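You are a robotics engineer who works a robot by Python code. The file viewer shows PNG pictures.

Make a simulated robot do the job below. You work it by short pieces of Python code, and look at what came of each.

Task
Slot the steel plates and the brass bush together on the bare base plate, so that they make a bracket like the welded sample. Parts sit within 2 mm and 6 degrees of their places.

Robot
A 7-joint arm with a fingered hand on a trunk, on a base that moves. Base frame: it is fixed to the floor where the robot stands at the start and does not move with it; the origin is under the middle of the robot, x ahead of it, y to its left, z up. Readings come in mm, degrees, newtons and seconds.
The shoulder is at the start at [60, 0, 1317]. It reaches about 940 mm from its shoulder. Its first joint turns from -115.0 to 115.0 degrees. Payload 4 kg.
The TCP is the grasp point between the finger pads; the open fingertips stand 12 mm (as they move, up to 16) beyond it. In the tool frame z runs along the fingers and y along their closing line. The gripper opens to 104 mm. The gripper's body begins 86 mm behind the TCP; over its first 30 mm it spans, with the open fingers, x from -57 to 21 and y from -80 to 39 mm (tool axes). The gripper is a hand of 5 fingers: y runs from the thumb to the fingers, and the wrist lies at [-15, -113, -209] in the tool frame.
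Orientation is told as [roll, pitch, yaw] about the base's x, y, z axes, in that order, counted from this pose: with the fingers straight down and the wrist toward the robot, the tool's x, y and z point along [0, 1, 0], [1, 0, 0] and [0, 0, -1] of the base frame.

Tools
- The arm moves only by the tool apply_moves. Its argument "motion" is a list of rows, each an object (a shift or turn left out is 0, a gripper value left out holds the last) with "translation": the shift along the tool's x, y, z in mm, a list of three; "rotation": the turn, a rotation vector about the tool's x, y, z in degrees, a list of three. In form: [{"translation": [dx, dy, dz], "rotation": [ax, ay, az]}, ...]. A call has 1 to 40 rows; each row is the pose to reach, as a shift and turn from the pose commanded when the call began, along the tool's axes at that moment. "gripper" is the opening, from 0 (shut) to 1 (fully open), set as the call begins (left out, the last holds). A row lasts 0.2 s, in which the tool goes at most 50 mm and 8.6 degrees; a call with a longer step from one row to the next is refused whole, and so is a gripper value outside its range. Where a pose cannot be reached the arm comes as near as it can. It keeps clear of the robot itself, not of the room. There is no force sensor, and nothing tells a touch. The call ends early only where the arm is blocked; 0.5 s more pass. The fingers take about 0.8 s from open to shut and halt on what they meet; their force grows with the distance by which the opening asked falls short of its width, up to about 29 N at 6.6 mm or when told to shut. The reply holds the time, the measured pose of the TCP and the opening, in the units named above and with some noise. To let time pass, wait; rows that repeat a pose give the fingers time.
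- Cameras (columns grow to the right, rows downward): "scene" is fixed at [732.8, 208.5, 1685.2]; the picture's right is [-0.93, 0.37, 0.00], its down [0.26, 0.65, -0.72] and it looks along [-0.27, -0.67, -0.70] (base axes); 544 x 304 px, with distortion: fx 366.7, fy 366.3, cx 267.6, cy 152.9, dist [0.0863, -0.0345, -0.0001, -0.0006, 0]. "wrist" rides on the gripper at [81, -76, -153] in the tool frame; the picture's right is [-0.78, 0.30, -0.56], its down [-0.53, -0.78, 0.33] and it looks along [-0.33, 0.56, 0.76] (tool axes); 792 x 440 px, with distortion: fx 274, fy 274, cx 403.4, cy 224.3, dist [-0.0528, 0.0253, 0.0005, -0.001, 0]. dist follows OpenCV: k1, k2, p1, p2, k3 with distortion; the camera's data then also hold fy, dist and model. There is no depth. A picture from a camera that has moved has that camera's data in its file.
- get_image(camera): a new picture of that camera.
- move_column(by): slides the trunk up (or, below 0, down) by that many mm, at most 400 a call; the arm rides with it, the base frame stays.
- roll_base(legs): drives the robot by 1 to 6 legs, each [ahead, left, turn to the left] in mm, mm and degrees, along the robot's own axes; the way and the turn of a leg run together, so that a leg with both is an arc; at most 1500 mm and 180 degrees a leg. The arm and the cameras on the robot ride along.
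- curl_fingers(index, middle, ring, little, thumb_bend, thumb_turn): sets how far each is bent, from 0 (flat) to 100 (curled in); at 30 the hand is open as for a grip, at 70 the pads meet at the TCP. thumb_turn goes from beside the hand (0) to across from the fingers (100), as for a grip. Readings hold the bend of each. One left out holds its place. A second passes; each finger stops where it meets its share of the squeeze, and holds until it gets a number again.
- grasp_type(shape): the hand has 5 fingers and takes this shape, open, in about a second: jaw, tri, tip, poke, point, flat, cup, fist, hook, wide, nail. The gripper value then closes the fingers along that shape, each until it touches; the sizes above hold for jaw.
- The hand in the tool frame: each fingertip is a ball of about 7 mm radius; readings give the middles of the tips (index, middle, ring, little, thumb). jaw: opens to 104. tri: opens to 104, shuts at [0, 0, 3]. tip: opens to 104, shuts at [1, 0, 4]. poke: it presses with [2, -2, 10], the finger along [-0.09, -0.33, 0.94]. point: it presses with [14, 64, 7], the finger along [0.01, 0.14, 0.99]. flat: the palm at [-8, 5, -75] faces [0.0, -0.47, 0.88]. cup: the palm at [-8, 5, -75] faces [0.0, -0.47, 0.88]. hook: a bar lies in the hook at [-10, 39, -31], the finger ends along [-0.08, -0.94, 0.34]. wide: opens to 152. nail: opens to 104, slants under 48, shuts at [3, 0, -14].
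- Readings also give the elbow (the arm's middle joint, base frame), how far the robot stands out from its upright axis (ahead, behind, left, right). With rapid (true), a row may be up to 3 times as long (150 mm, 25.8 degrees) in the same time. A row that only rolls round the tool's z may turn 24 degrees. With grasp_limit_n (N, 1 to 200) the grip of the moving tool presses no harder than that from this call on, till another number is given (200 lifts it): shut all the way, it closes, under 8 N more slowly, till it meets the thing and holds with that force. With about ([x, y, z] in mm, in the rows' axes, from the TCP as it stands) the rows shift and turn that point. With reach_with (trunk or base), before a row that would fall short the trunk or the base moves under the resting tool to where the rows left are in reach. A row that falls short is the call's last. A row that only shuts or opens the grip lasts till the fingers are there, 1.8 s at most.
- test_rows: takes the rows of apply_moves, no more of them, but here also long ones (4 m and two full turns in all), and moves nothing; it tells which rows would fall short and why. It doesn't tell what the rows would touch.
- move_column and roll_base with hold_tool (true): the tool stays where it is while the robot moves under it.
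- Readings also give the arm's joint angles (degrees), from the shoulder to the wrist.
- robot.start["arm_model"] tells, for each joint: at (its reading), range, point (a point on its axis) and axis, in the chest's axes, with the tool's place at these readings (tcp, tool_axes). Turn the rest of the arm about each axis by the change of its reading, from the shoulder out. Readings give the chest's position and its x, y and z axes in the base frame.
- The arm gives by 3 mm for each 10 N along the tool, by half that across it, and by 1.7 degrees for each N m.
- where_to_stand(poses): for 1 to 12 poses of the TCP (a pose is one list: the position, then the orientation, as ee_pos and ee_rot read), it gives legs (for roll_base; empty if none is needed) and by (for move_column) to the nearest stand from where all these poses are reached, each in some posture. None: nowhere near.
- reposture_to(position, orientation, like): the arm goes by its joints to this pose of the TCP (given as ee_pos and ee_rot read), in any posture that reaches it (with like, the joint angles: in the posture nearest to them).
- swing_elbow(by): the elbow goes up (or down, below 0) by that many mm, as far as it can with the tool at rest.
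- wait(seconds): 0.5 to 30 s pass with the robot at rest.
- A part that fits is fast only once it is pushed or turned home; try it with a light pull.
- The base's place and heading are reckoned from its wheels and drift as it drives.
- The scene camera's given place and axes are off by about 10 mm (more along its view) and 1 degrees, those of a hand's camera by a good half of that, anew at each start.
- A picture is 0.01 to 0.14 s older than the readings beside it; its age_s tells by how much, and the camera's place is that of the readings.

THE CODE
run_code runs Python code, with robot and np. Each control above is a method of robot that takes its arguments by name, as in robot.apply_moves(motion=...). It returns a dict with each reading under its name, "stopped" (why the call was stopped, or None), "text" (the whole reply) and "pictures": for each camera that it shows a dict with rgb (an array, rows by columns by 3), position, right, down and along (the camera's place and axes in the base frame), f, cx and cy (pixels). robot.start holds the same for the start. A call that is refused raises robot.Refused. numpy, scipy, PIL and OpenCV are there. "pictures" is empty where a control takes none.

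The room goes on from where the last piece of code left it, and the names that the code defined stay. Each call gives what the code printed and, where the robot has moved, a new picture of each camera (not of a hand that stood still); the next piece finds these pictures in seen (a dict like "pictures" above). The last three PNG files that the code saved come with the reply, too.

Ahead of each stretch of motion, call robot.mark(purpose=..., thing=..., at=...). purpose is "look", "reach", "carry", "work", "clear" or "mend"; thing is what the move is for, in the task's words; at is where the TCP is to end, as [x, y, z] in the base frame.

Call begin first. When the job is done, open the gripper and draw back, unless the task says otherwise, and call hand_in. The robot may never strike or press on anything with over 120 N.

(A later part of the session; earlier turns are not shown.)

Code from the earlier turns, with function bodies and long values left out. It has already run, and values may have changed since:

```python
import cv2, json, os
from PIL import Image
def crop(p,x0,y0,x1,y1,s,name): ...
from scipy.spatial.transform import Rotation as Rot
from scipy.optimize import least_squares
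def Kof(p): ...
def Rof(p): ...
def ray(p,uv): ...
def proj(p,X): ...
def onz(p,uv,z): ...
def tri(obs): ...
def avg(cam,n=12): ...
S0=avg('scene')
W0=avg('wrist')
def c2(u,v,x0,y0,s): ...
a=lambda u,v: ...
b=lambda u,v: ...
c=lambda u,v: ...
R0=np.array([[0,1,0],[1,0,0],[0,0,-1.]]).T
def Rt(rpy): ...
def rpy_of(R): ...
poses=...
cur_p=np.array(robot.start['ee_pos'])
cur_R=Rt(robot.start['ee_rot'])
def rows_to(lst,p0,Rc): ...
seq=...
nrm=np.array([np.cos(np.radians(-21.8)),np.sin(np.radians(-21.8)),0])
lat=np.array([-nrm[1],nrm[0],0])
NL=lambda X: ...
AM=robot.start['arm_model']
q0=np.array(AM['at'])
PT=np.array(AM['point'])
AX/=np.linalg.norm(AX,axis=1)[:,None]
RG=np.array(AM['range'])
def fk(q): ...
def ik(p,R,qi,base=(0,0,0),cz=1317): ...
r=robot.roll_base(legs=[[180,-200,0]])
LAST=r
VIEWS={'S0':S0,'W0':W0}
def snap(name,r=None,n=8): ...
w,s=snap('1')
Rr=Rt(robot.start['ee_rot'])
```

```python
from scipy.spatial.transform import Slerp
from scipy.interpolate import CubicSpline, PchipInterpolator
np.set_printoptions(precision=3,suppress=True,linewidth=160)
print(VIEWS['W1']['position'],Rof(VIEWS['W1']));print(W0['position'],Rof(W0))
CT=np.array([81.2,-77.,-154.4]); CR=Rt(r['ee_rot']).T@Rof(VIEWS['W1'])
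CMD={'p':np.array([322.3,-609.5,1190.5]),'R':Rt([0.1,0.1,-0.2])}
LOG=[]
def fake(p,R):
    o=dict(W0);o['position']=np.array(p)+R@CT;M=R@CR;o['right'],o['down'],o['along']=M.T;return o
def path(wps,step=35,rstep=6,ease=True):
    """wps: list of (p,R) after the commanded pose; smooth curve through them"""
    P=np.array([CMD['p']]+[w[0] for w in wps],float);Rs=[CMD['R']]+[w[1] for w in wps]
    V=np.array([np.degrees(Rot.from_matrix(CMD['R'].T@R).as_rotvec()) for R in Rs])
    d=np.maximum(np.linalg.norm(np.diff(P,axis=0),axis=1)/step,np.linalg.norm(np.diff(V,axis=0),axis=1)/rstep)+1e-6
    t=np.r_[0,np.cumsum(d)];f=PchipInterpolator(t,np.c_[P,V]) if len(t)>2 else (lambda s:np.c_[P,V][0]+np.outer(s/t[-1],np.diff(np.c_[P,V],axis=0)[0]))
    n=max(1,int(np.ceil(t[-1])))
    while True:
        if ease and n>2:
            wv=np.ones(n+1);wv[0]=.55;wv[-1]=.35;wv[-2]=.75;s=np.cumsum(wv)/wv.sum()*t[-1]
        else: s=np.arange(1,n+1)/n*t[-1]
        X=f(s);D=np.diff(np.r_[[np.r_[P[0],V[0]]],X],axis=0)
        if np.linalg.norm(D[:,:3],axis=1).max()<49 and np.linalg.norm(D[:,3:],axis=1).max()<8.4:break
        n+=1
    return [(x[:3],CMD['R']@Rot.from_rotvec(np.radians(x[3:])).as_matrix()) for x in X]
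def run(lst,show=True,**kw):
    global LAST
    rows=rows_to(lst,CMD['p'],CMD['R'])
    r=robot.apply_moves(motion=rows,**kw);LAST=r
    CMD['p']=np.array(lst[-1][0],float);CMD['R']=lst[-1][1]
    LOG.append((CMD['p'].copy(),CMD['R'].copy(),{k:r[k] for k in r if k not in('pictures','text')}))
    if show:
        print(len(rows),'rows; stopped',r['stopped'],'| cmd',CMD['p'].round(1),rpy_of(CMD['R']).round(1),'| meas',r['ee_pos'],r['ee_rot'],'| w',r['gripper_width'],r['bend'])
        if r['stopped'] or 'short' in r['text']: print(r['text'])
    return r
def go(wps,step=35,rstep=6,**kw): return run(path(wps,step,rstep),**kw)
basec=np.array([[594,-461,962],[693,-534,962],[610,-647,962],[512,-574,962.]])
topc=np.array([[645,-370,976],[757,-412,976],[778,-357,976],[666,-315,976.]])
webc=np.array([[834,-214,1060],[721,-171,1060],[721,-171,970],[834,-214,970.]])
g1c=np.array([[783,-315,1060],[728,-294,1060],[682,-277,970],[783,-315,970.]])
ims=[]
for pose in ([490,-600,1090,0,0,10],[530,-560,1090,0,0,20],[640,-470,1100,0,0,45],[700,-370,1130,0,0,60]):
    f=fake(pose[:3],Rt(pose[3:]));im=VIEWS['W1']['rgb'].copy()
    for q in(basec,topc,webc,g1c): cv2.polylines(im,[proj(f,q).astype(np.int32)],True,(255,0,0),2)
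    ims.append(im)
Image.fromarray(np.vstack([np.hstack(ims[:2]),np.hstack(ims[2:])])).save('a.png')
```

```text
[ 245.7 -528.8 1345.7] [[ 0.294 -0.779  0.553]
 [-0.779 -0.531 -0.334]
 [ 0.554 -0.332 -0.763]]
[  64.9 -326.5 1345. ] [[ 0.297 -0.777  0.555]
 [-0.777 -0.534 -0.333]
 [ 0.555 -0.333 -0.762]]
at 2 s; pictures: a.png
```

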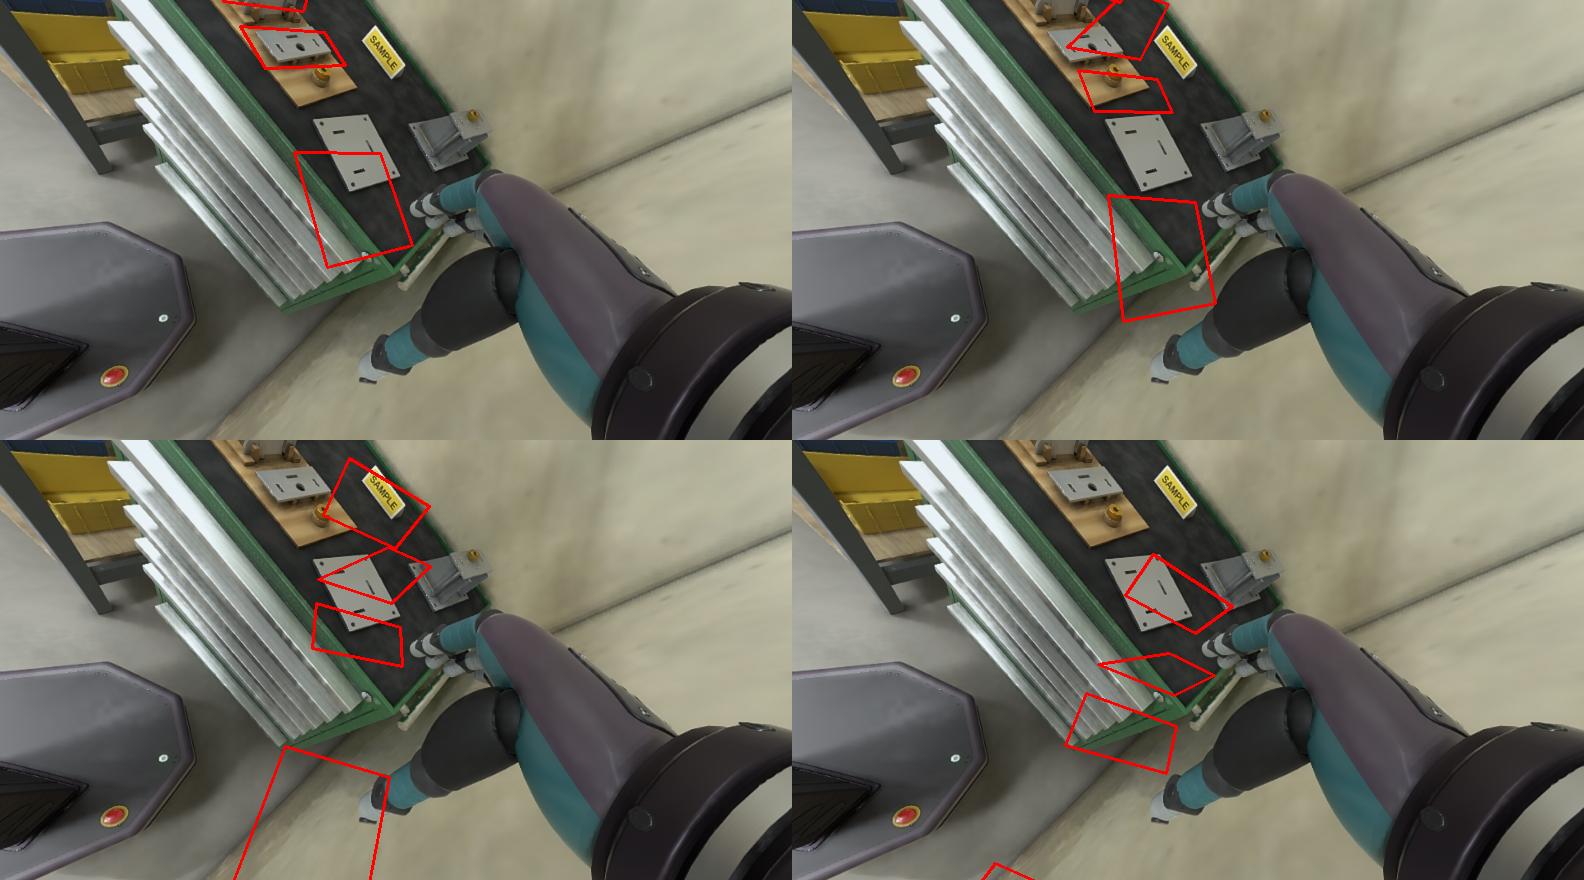

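```python
robot.mark(purpose='reach',thing='steel plate with two slits (web)',at=[777,-194,1040])
r=robot.grasp_type(shape='tri');print(r['text'])
r=go([([490,-585,1095],Rt([0,0,12]))])
w,s=snap('2');print(w['position']-CMD['R']@CT)
crop(w,240,0,560,320,4,'a.png')
```

```text
clock: 3.2
ee_pos: [321.6, -610.0, 1190.8]
ee_rot: [0.1, 0.0, -0.2]
gripper_width: 101.9
shape: tri
bend: [31.0, 30.0, 93.0, 93.0, 30.0, 97.0]
fingertips: [[8.3, 58.3, 3.6], [-9.2, 59.0, 4.3], [-24.0, -7.8, -52.2], [-36.8, -9.3, -57.0], [0.0, -59.4, 2.0]]
joint angles: [53.8, 38.6, -54.2, 103.9, -112.4, -81.1, 45.3]
elbow: [371.2, -376.8, 1591.7]
trunk travel left (down, up): [-897.0, 93.0]
robot x, y, heading: [182.1, -202.0, -0.2]
stands out: [276.0, 276.0, 276.0, 478.0]
chest position: [182.8, -204.3, 1317.9]
chest axes: [[1.0, -0.0018, -0.0004], [0.0018, 1.0, 0.0008], [0.0004, -0.0008, 1.0]]
7 rows; stopped None | cmd [ 490. -585. 1095.] [ 0.  0. 12.] | meas [488.9, -583.6, 1096.9] [0.3, -0.1, 12.0] | w 101.9 [31.0, 30.0, 95.0, 96.0, 30.0, 97.0]
[ 489.    -584.616 1097.   ]
at 6 s; pictures: scene, wrist, a.png
```

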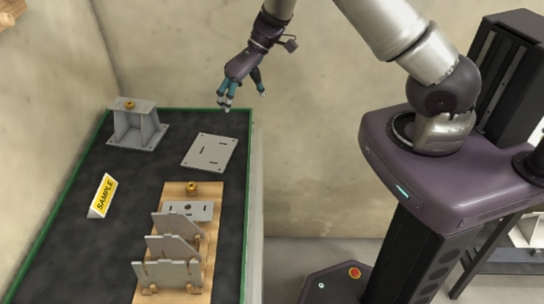

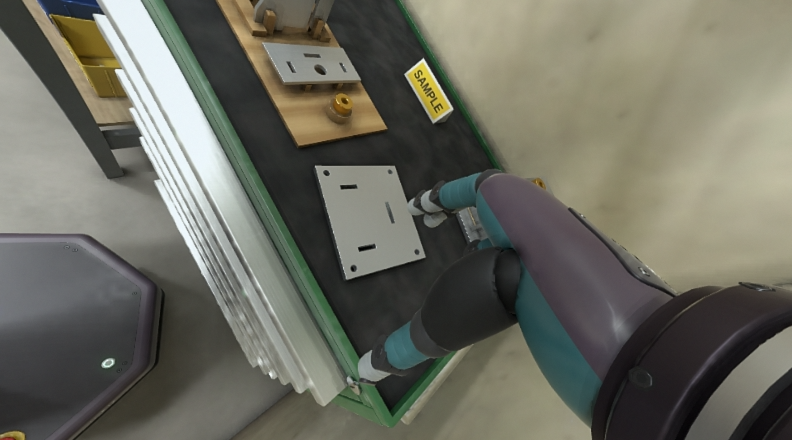

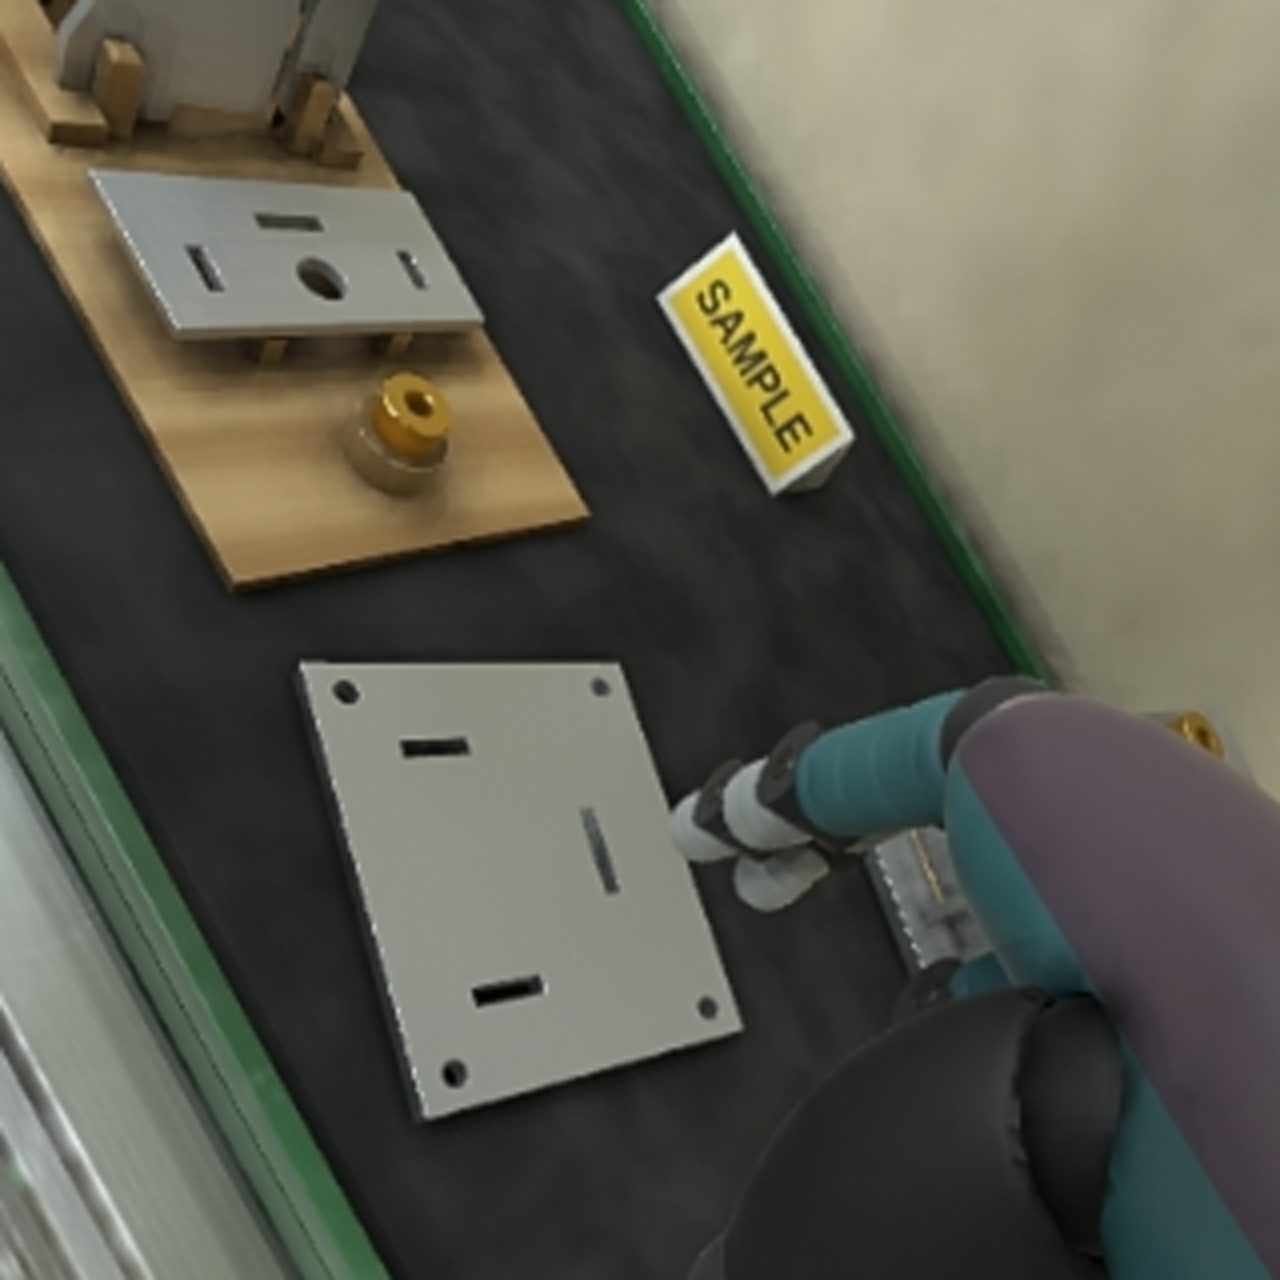

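```python
r=go([([630,-470,1100],Rt([0,0,40]))])
w,s=snap('3');print(w['position']-CMD['R']@CT)
crop(w,260,0,520,240,5,'a.png');crop(w,200,220,460,440,5,'b.png')
```

```text
7 rows; stopped None | cmd [ 630. -470. 1100.] [ 0.  0. 40.] | meas [627.9, -469.8, 1101.6] [-0.2, 0.3, 39.8] | w 101.9 [31.0, 30.0, 95.0, 96.0, 30.0, 97.0]
[ 629.28  -468.608 1101.2  ]
at 8 s; pictures: scene, wrist, a.png, b.png
```

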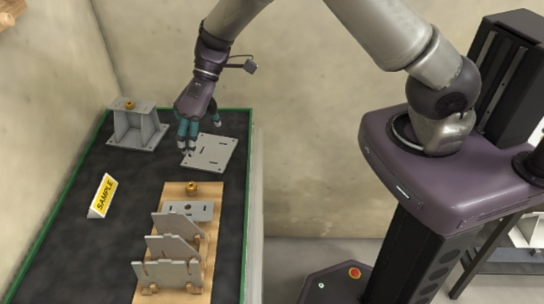

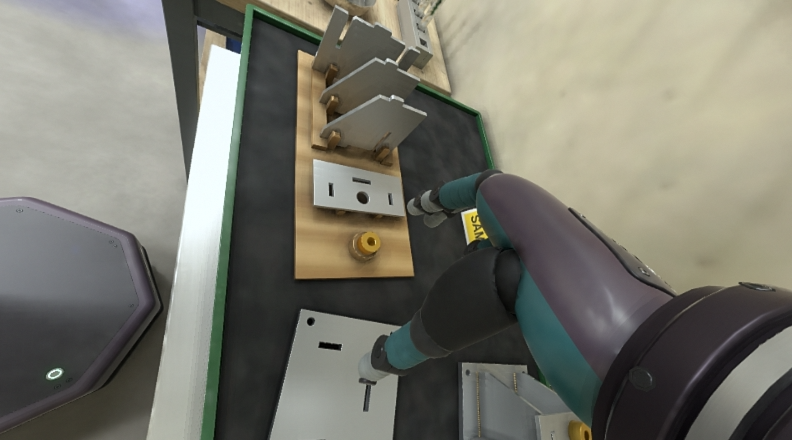

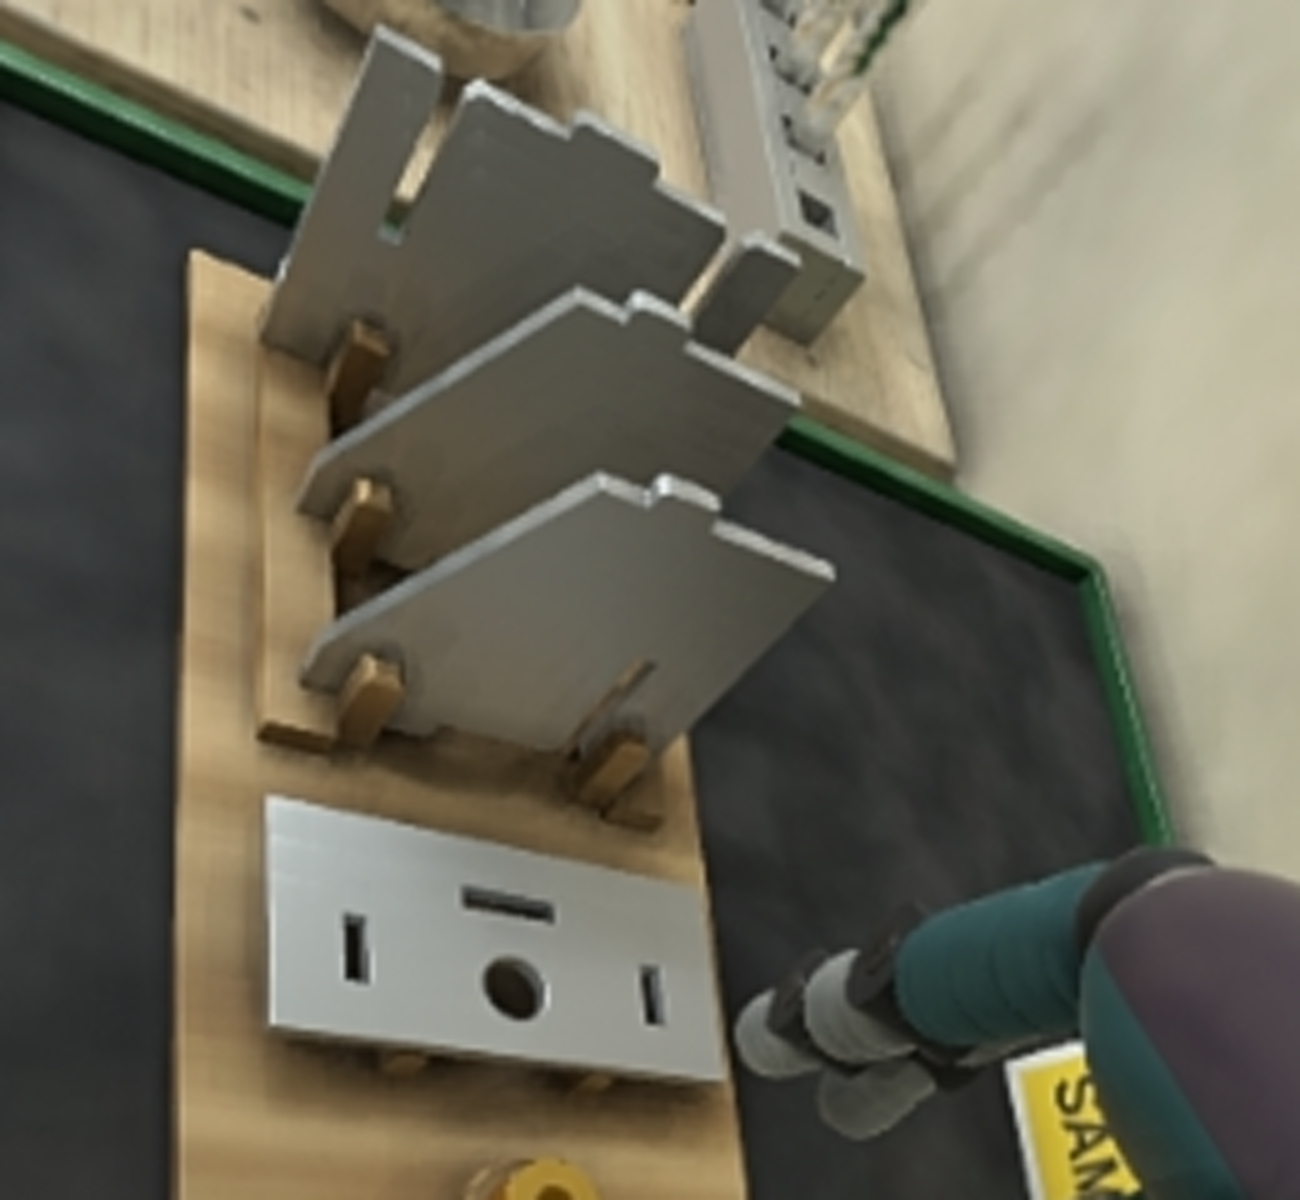

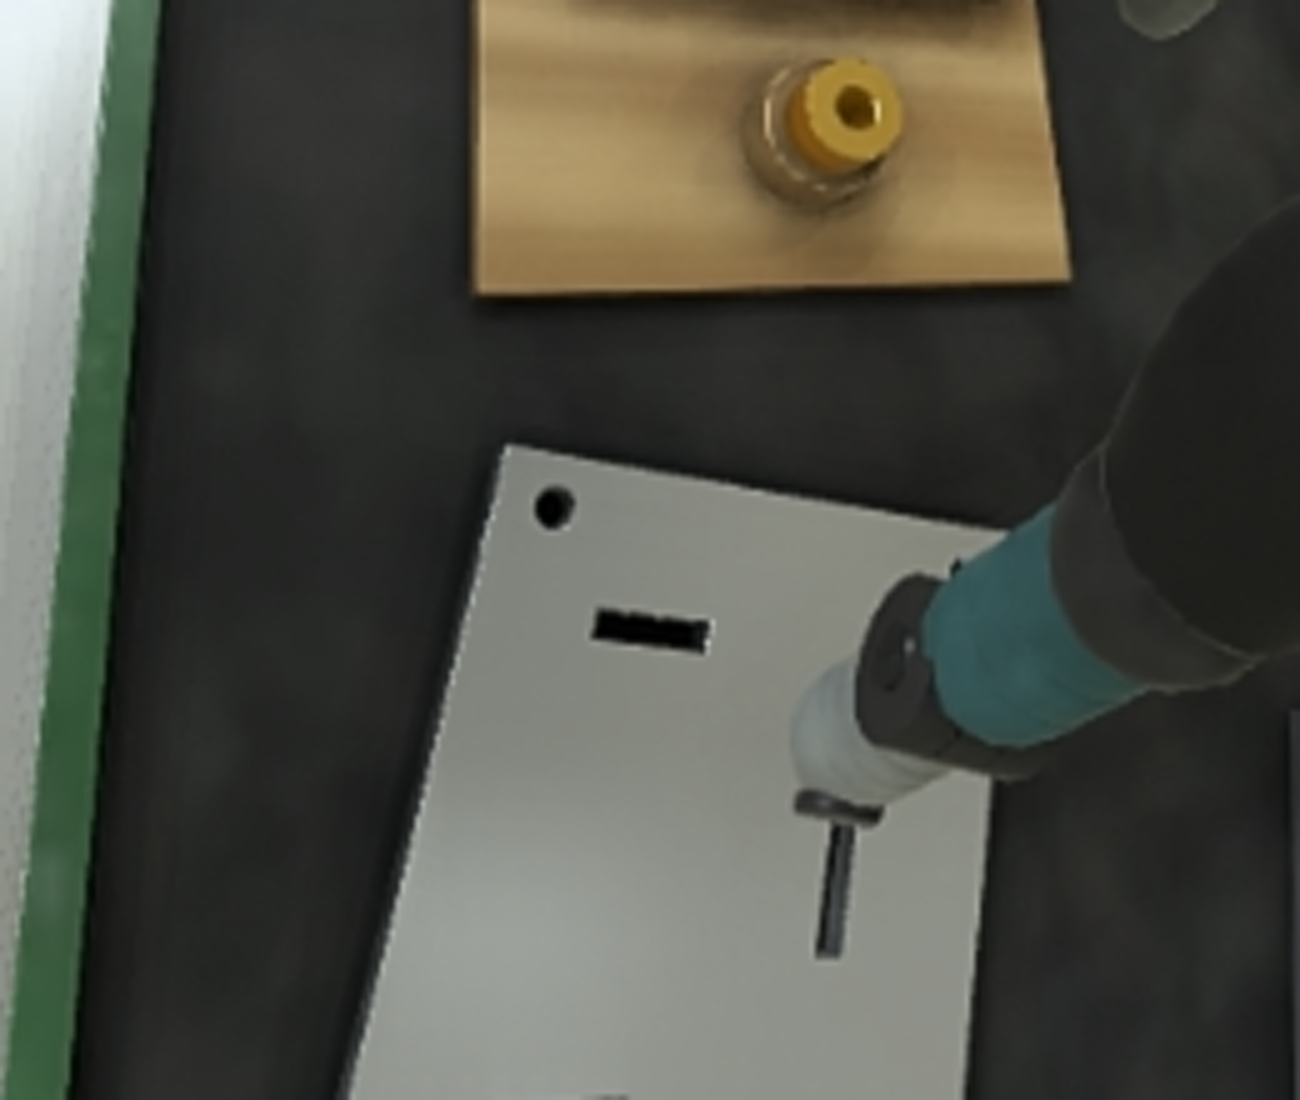

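```python
w1=lambda u,v:c2(u,v,0,0,2);w2=lambda u,v:c2(u,v,240,0,4);w3=lambda u,v:c2(u,v,260,0,5);w3b=lambda u,v:c2(u,v,200,220,5)
OBS={
'b_c1':{'S0':a(918,527),'W0':c(541,668),'W1':w1(627,238),'W2':w2(301,661),'W3':w3b(507,444)},
'b_c2':{'S0':a(662,478),'W0':c(690,647),'W1':w1(736,228),'W2':w2(619,663)},
'b_c3':{'S0':a(779,283),'W1':w1(801,352),'W2':w2(743,1028)},
'b_c4':{'S0':a(1012,325),'W1':w1(700,381),'W2':w2(425,1118)},
'b_h1':{'S0':a(896,507),'W0':c(567,685),'W1':w1(643.5,246.5),'W2':w2(345,691),'W3':w3b(555,507)},
'b_h2':{'S0':a(694,469),'W0':c(684,663),'W1':w1(730.5,238),'W2':w2(600,686)},
'b_h3':{'S0':a(793,301),'W1':w1(787,345),'W2':w2(707,1007)},
'b_h4':{'S0':a(980,333),'W1':w1(706,368.5),'W2':w2(454,1073)},
'b_sA':{'S0':a(862,466),'W0':c(619,716),'W1':w1(677.5,264),'W2':w2(435,747),'W3':w3b(652,631)},
'b_sB':{'S0':a(918,352),'W0':c(698,863),'W1':w1(718,342),'W2':w2(508,991)},
'b_sW':{'S0':a(792,391),'W0':c(714,771),'W1':w1(740.5,295),'W2':w2(600,850),'W3':w3b(835,890)},
'bush':{'S0':b(638,103),'W0':c(560,483),'W1':w1(647,138),'W2':w2(419,403),'W3':w3b(857,107)},
't_h':{'S0':b(616,258),'W0':c(473,397),'W1':w1(601,94),'W2':w2(322,279),'W3':w3(516,989)},
't_c1':{'S0':b(798,217),'W0':c(428,456),'W2':w2(177,331),'W3':w3(271,1024)},
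't_c2':{'S0':b(447,217),'W0':c(557,401),'W2':w2(484,322),'W3':w3(724,1079)},
't_c3':{'S0':b(783,355),'W0':c(347,351),'W2':w2(90,170),'W3':w3(266,796)},
't_c4':{'W0':c(487,311),'W2':w2(412,192)},
't_s1':{'S0':b(733,266),'W2':w2(205,268),'W3':w3(356,948)},
't_s2':{'S0':b(494,267),'W2':w2(412,270),'W3':w3(652,995)},
't_sW':{'S0':b(622,313),'W2':w2(288,222),'W3':w3(508,905)},
'r_c1':{'S0':b(865,82),'W0':c(490,622),'W1':w1(598,212),'W2':w2(234,585),'W3':w3b(476,294)},
'r_c2':{'S0':b(455,85),'W0':c(638,540),'W1':w1(713,175),'W2':w2(589,515),'W3':w3b(1072,280)},
'g1_bk':{'S0':b(360,303),'W0':c(526,100),'W3':w3(834,572)},
'g1_tab':{'S0':b(510,298),'W0':c(478,93),'W3':w3(688,492)},
'g1_fr':{'S0':b(583,308),'W3':w3(601,479)},
'g2_bk':{'S0':b(313,467),'W3':w3(799,399)},
'g2_tab':{'S0':b(473,455),'W3':w3(662,306)},
'g2_fr':{'S0':b(549,463),'W3':w3(580,292)},
'w_l':{'S0':b(221,651),'W3':w3(798,259)},
'w_r':{'S0':b(687,639),'W3':w3(379,30)},
'w_tab':{'S0':b(453,632),'W3':w3(617,137)},
}
def adj(p,d):
    """correction d in the camera's own axes: 3 shift (mm), 3 turn (deg)"""
    o=dict(p);R=Rof(p);o['position']=p['position']+R@d[:3];R=R@Rot.from_rotvec(np.radians(d[3:6])).as_matrix();o['right'],o['down'],o['along']=R.T;return o
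names=list(OBS);vn=['W0','W1','W2','W3']
X0=np.array([tri([(VIEWS[v],uv) for v,uv in OBS[n].items()])[0] for n in names])
def unpack(x):
    cams={'S0':adj(S0,x[6:12])}
    for i,v in enumerate(vn): cams[v]=adj(adj(VIEWS[v],x[12+6*i:18+6*i]),x[:6])
    return cams,x[36:].reshape(-1,3)
def res(x):
    cams,X=unpack(x);o=[x[:3]/4,x[3:6]/.5,x[6:9]/10,x[9:12]/1]
    for i in range(4): s_=(2 if i==0 else .5);o+=[x[12+6*i:15+6*i]/s_,x[15+6*i:18+6*i]/.12]
    for v in cams:
        idx=[j for j,n in enumerate(names) if v in OBS[n]]
        o.append(((proj(cams[v],X[idx])-[OBS[names[j]][v] for j in idx])/.3).ravel())
    for g in('b_','t_'):
        z=X[[j for j,n in enumerate(names) if n.startswith(g)],2];o.append((z-z.mean())/.2)
    return np.concatenate(o)
sol=least_squares(res,np.r_[np.zeros(36),X0.ravel()],loss='soft_l1');print(sol.cost,sol.x[:36].reshape(-1,6))
cov=np.linalg.inv(sol.jac.T@sol.jac);print(np.sqrt(np.diag(cov))[:12])
cams,X=unpack(sol.x);PTS=dict(zip(names,X))
for n in names:print(n,PTS[n].round(1))
for v in vn: print(v,rpy_of(Rof(VIEWS[v])@CR.T))
```

```text
51.56129861382644 [[ 0.413  3.257 -1.676  0.254 -0.115 -0.013]
 [-0.195 -1.761 10.395  0.644 -0.086 -0.945]
 [ 1.524 -0.746 -0.546  0.012 -0.003  0.   ]
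 [-0.014  0.073 -0.113  0.026  0.019 -0.052]
 [-0.068 -0.096 -0.024 -0.046 -0.052  0.014]
 [ 0.012  0.107  0.149  0.019  0.026  0.033]]
[3.011 3.214 3.666 0.214 0.213 0.262 4.501 4.626 5.761 0.207 0.284 0.304]
b_c1 [ 592.4 -466.6  970.2]
b_c2 [ 690.  -536.2  970.2]
b_c3 [ 609.  -650.2  970.1]
b_c4 [ 511.1 -580.9  970.2]
b_h1 [ 596.3 -481.5  970.1]
b_h2 [ 674.9 -536.8  970.1]
b_h3 [ 605.1 -634.8  970.1]
b_h4 [ 526.6 -579.8  970.1]
b_sA [ 604.5 -512.   970.1]
b_sB [ 557.9 -577.6  970.1]
b_sW [ 620.2 -573.3  970.2]
bush [ 680.7 -430.3  995.9]
t_h [ 701.8 -375.2  984.6]
t_c1 [ 639.4 -370.8  984.5]
t_c2 [ 751.2 -412.7  984.6]
t_c3 [ 659.5 -316.8  984.6]
t_c4 [ 772.9 -359.2  984.6]
t_s1 [ 665.7 -357.2  984.6]
t_s2 [ 740.4 -385.3  984.7]
t_sW [ 709.4 -353.4  984.7]
r_c1 [ 598.  -436.6  967.9]
r_c2 [ 738.4 -489.3  967.4]
g1_bk [ 777.4 -317.2 1066.9]
g1_tab [ 736.8 -300.  1070.9]
g1_fr [ 718.6 -293.5 1065.8]
g2_bk [ 797.1 -265.2 1066.4]
g2_tab [ 755.6 -248.7 1072.3]
g2_fr [ 737.3 -242.8 1067.1]
w_l [ 825.8 -216.6 1066.6]
w_r [ 713.9 -175.7 1067.3]
w_tab [ 769.1 -196.3 1072.2]
W0 [0.136 0.132 0.01 ]
W1 [ 0.2  0.2 -0.2]
W2 [ 0.184 -0.152 12.133]
W3 [ 0.064  0.369 39.823]
at 8 s; pictures: none, as the robot has not moved
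```

```python
for v in ('W1','W2','W3'):
    rd=VIEWS[v]['read'];Rr=Rt(rd['ee_rot']);print(Rr.T@(VIEWS[v]['position']-rd['ee_pos']))
def toolcam(d=np.zeros(6)):
    o=dict(W0);o['position']=CT.copy();o['right'],o['down'],o['along']=CR.T;return adj(o,d)
def view(p,box,s,name=None,polys=(),pts=(),circ=(),gam=1.0):
    x0,y0,x1,y1=box;im=p['rgb'][y0:y1,x0:x1]
    if gam!=1: im=(255*(im/255.)**gam).astype(np.uint8)
    out=cv2.resize(np.ascontiguousarray(im),None,fx=s,fy=s,interpolation=cv2.INTER_CUBIC)
    T=lambda uv:np.round(((np.array(uv)-[x0,y0]+.5)*s-.5)*16).astype(np.int32)
    for q in polys:
        col=(255,0,0);cl=True
        if isinstance(q,tuple): q,col,cl=q
        cv2.polylines(out,[T(q)],cl,col,1,cv2.LINE_AA,4)
    for q in pts: cv2.circle(out,tuple(int(t) for t in T(q)),24,(0,255,0),-1,cv2.LINE_AA,4)
    if name: Image.fromarray(out).save(name)
    return out
def sphere(cam,C,r):
    d=np.array(C)-cam['position'];d/=np.linalg.norm(d);e1=np.cross(d,[.3,.5,.1]);e1/=np.linalg.norm(e1);e2=np.cross(d,e1);t=np.linspace(0,2*np.pi,40)[:,None]
    return proj(cam,np.array(C)+r*(np.cos(t)*e1+np.sin(t)*e2))
tips=np.array(VIEWS['W3']['read']['fingertips'])
pl=[(sphere(toolcam(),t,7),(255,0,0),True) for t in tips]+[(sphere(toolcam(sol.x[:6]),t,7),(0,255,0),True) for t in tips]
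i1=view(VIEWS['W3'],(395,170,495,250),8,polys=pl);i2=view(VIEWS['W3'],(340,320,440,400),8,polys=pl)
i3=view(VIEWS['W1'],(395,170,495,250),8,polys=pl);i4=view(VIEWS['W1'],(340,320,440,400),8,polys=pl)
Image.fromarray(np.vstack([np.hstack([i1,i2]),np.hstack([i3,i4])])).save('a.png')
Image.fromarray(np.hstack([view(VIEWS['S2'],(205,30,285,120),9),view(VIEWS['S3'],(160,70,240,160),9)])).save('b.png')
```

```text
[  81.674  -76.825 -154.549]
[  80.994  -76.844 -154.212]
[  80.427  -76.265 -153.884]
at 8 s; pictures: a.png, b.png
```

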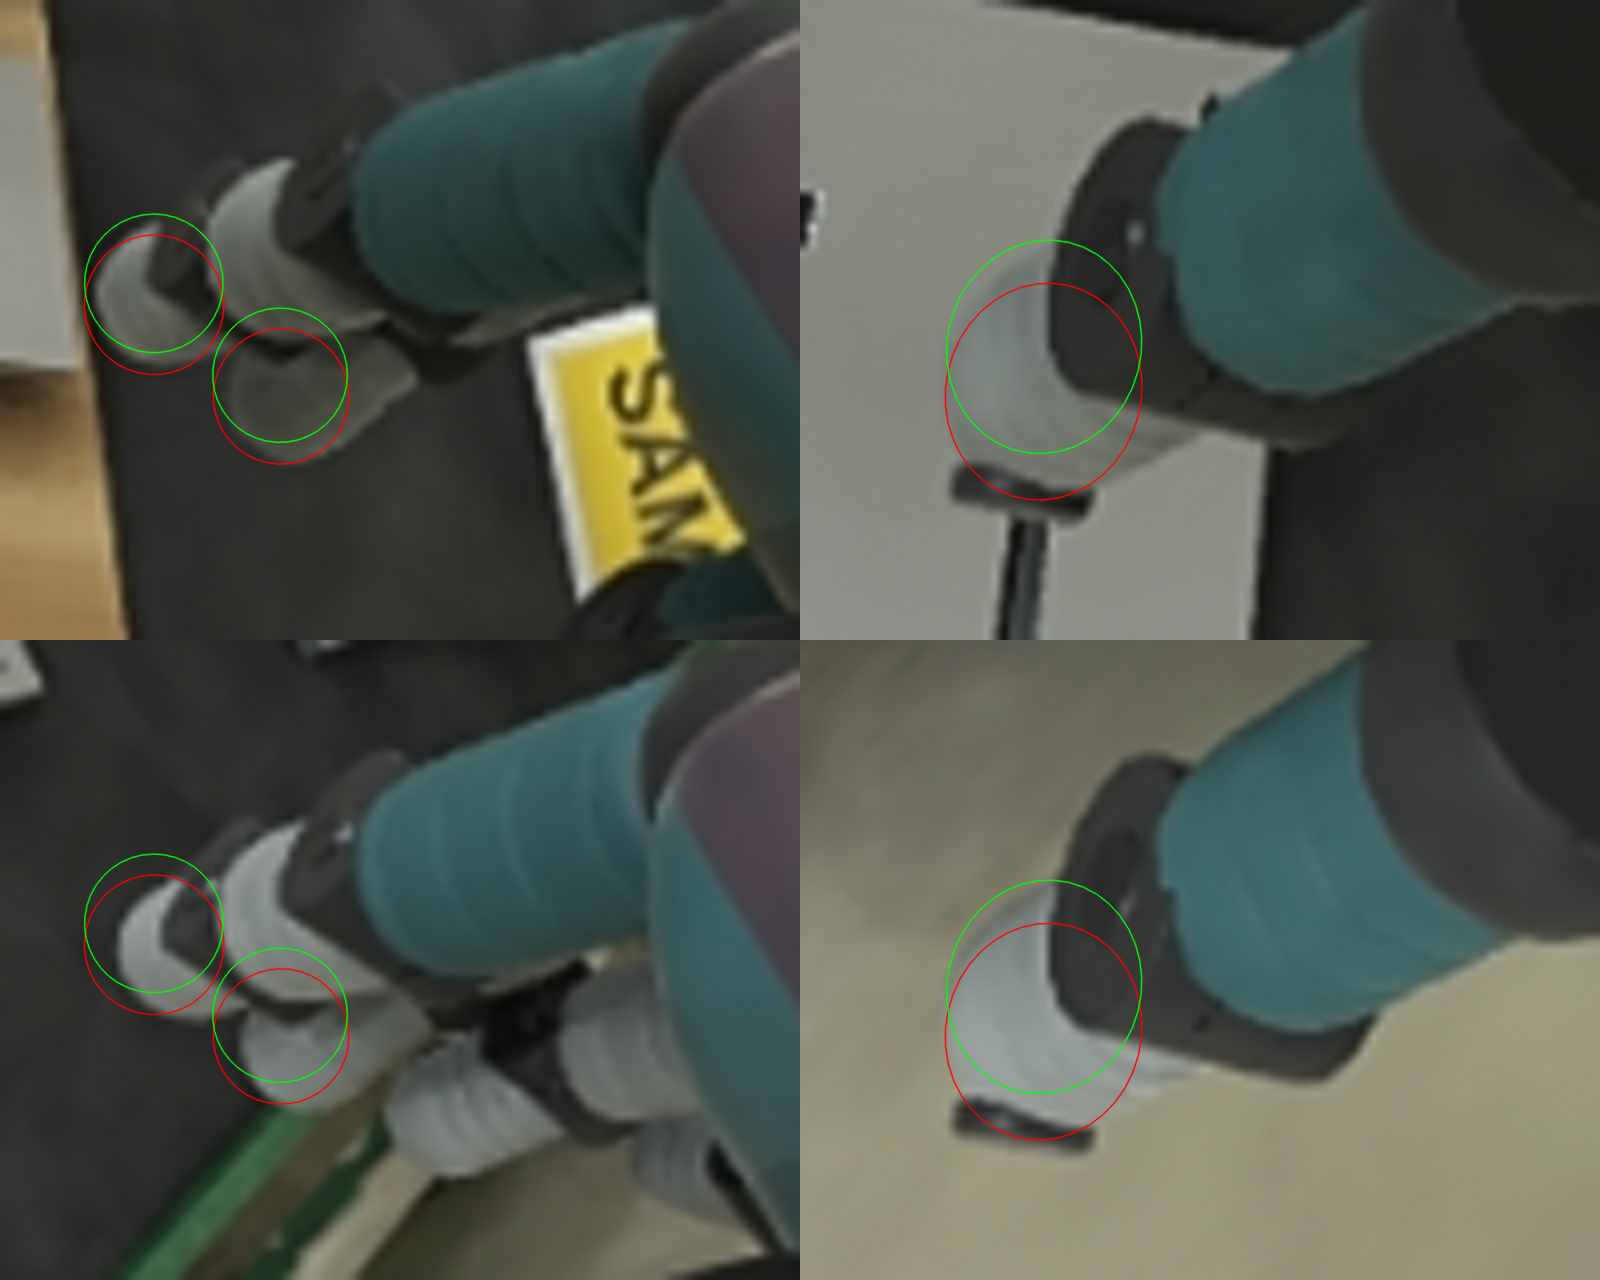

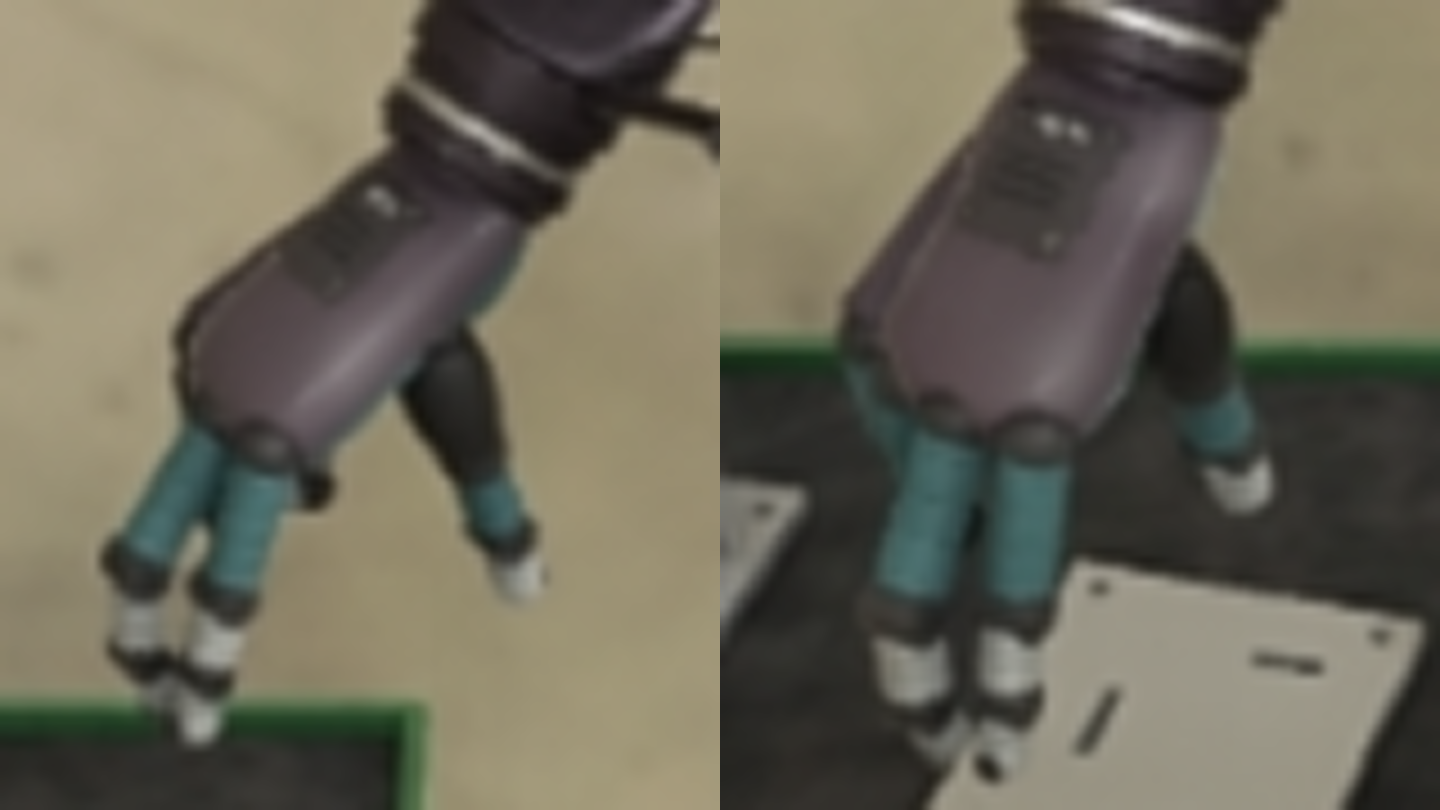

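```python
r=go([([705,-330,1120],Rt([0,0,58])),([768,-199,1105],Rt([0,0,69.5]))],gripper=0.36)
w,s=snap('4');print(w['position']-CMD['R']@CT,rpy_of(Rof(w)@CR.T),r['fingertips'])
crop(w,260,180,540,440,5,'a.png');view(s,(110,140,250,304),7,'b.png')
```

```text
10 rows; stopped None | cmd [ 768. -199. 1105.] [ 0.   0.  69.5] | meas [766.2, -198.2, 1107.3] [0.2, -0.1, 69.7] | w 38.4 [56.0, 56.0, 95.0, 96.0, 55.0, 100.0]
[ 767.924 -197.413 1107.2  ] [ 0.222 -0.011 69.635] [[8.3, 25.4, 3.7], [-7.8, 25.8, 3.5], [-24.7, -7.4, -54.8], [-36.1, -7.9, -62.1], [0.1, -26.7, 3.5]]
at 12 s; pictures: scene, wrist, a.png, b.png
```

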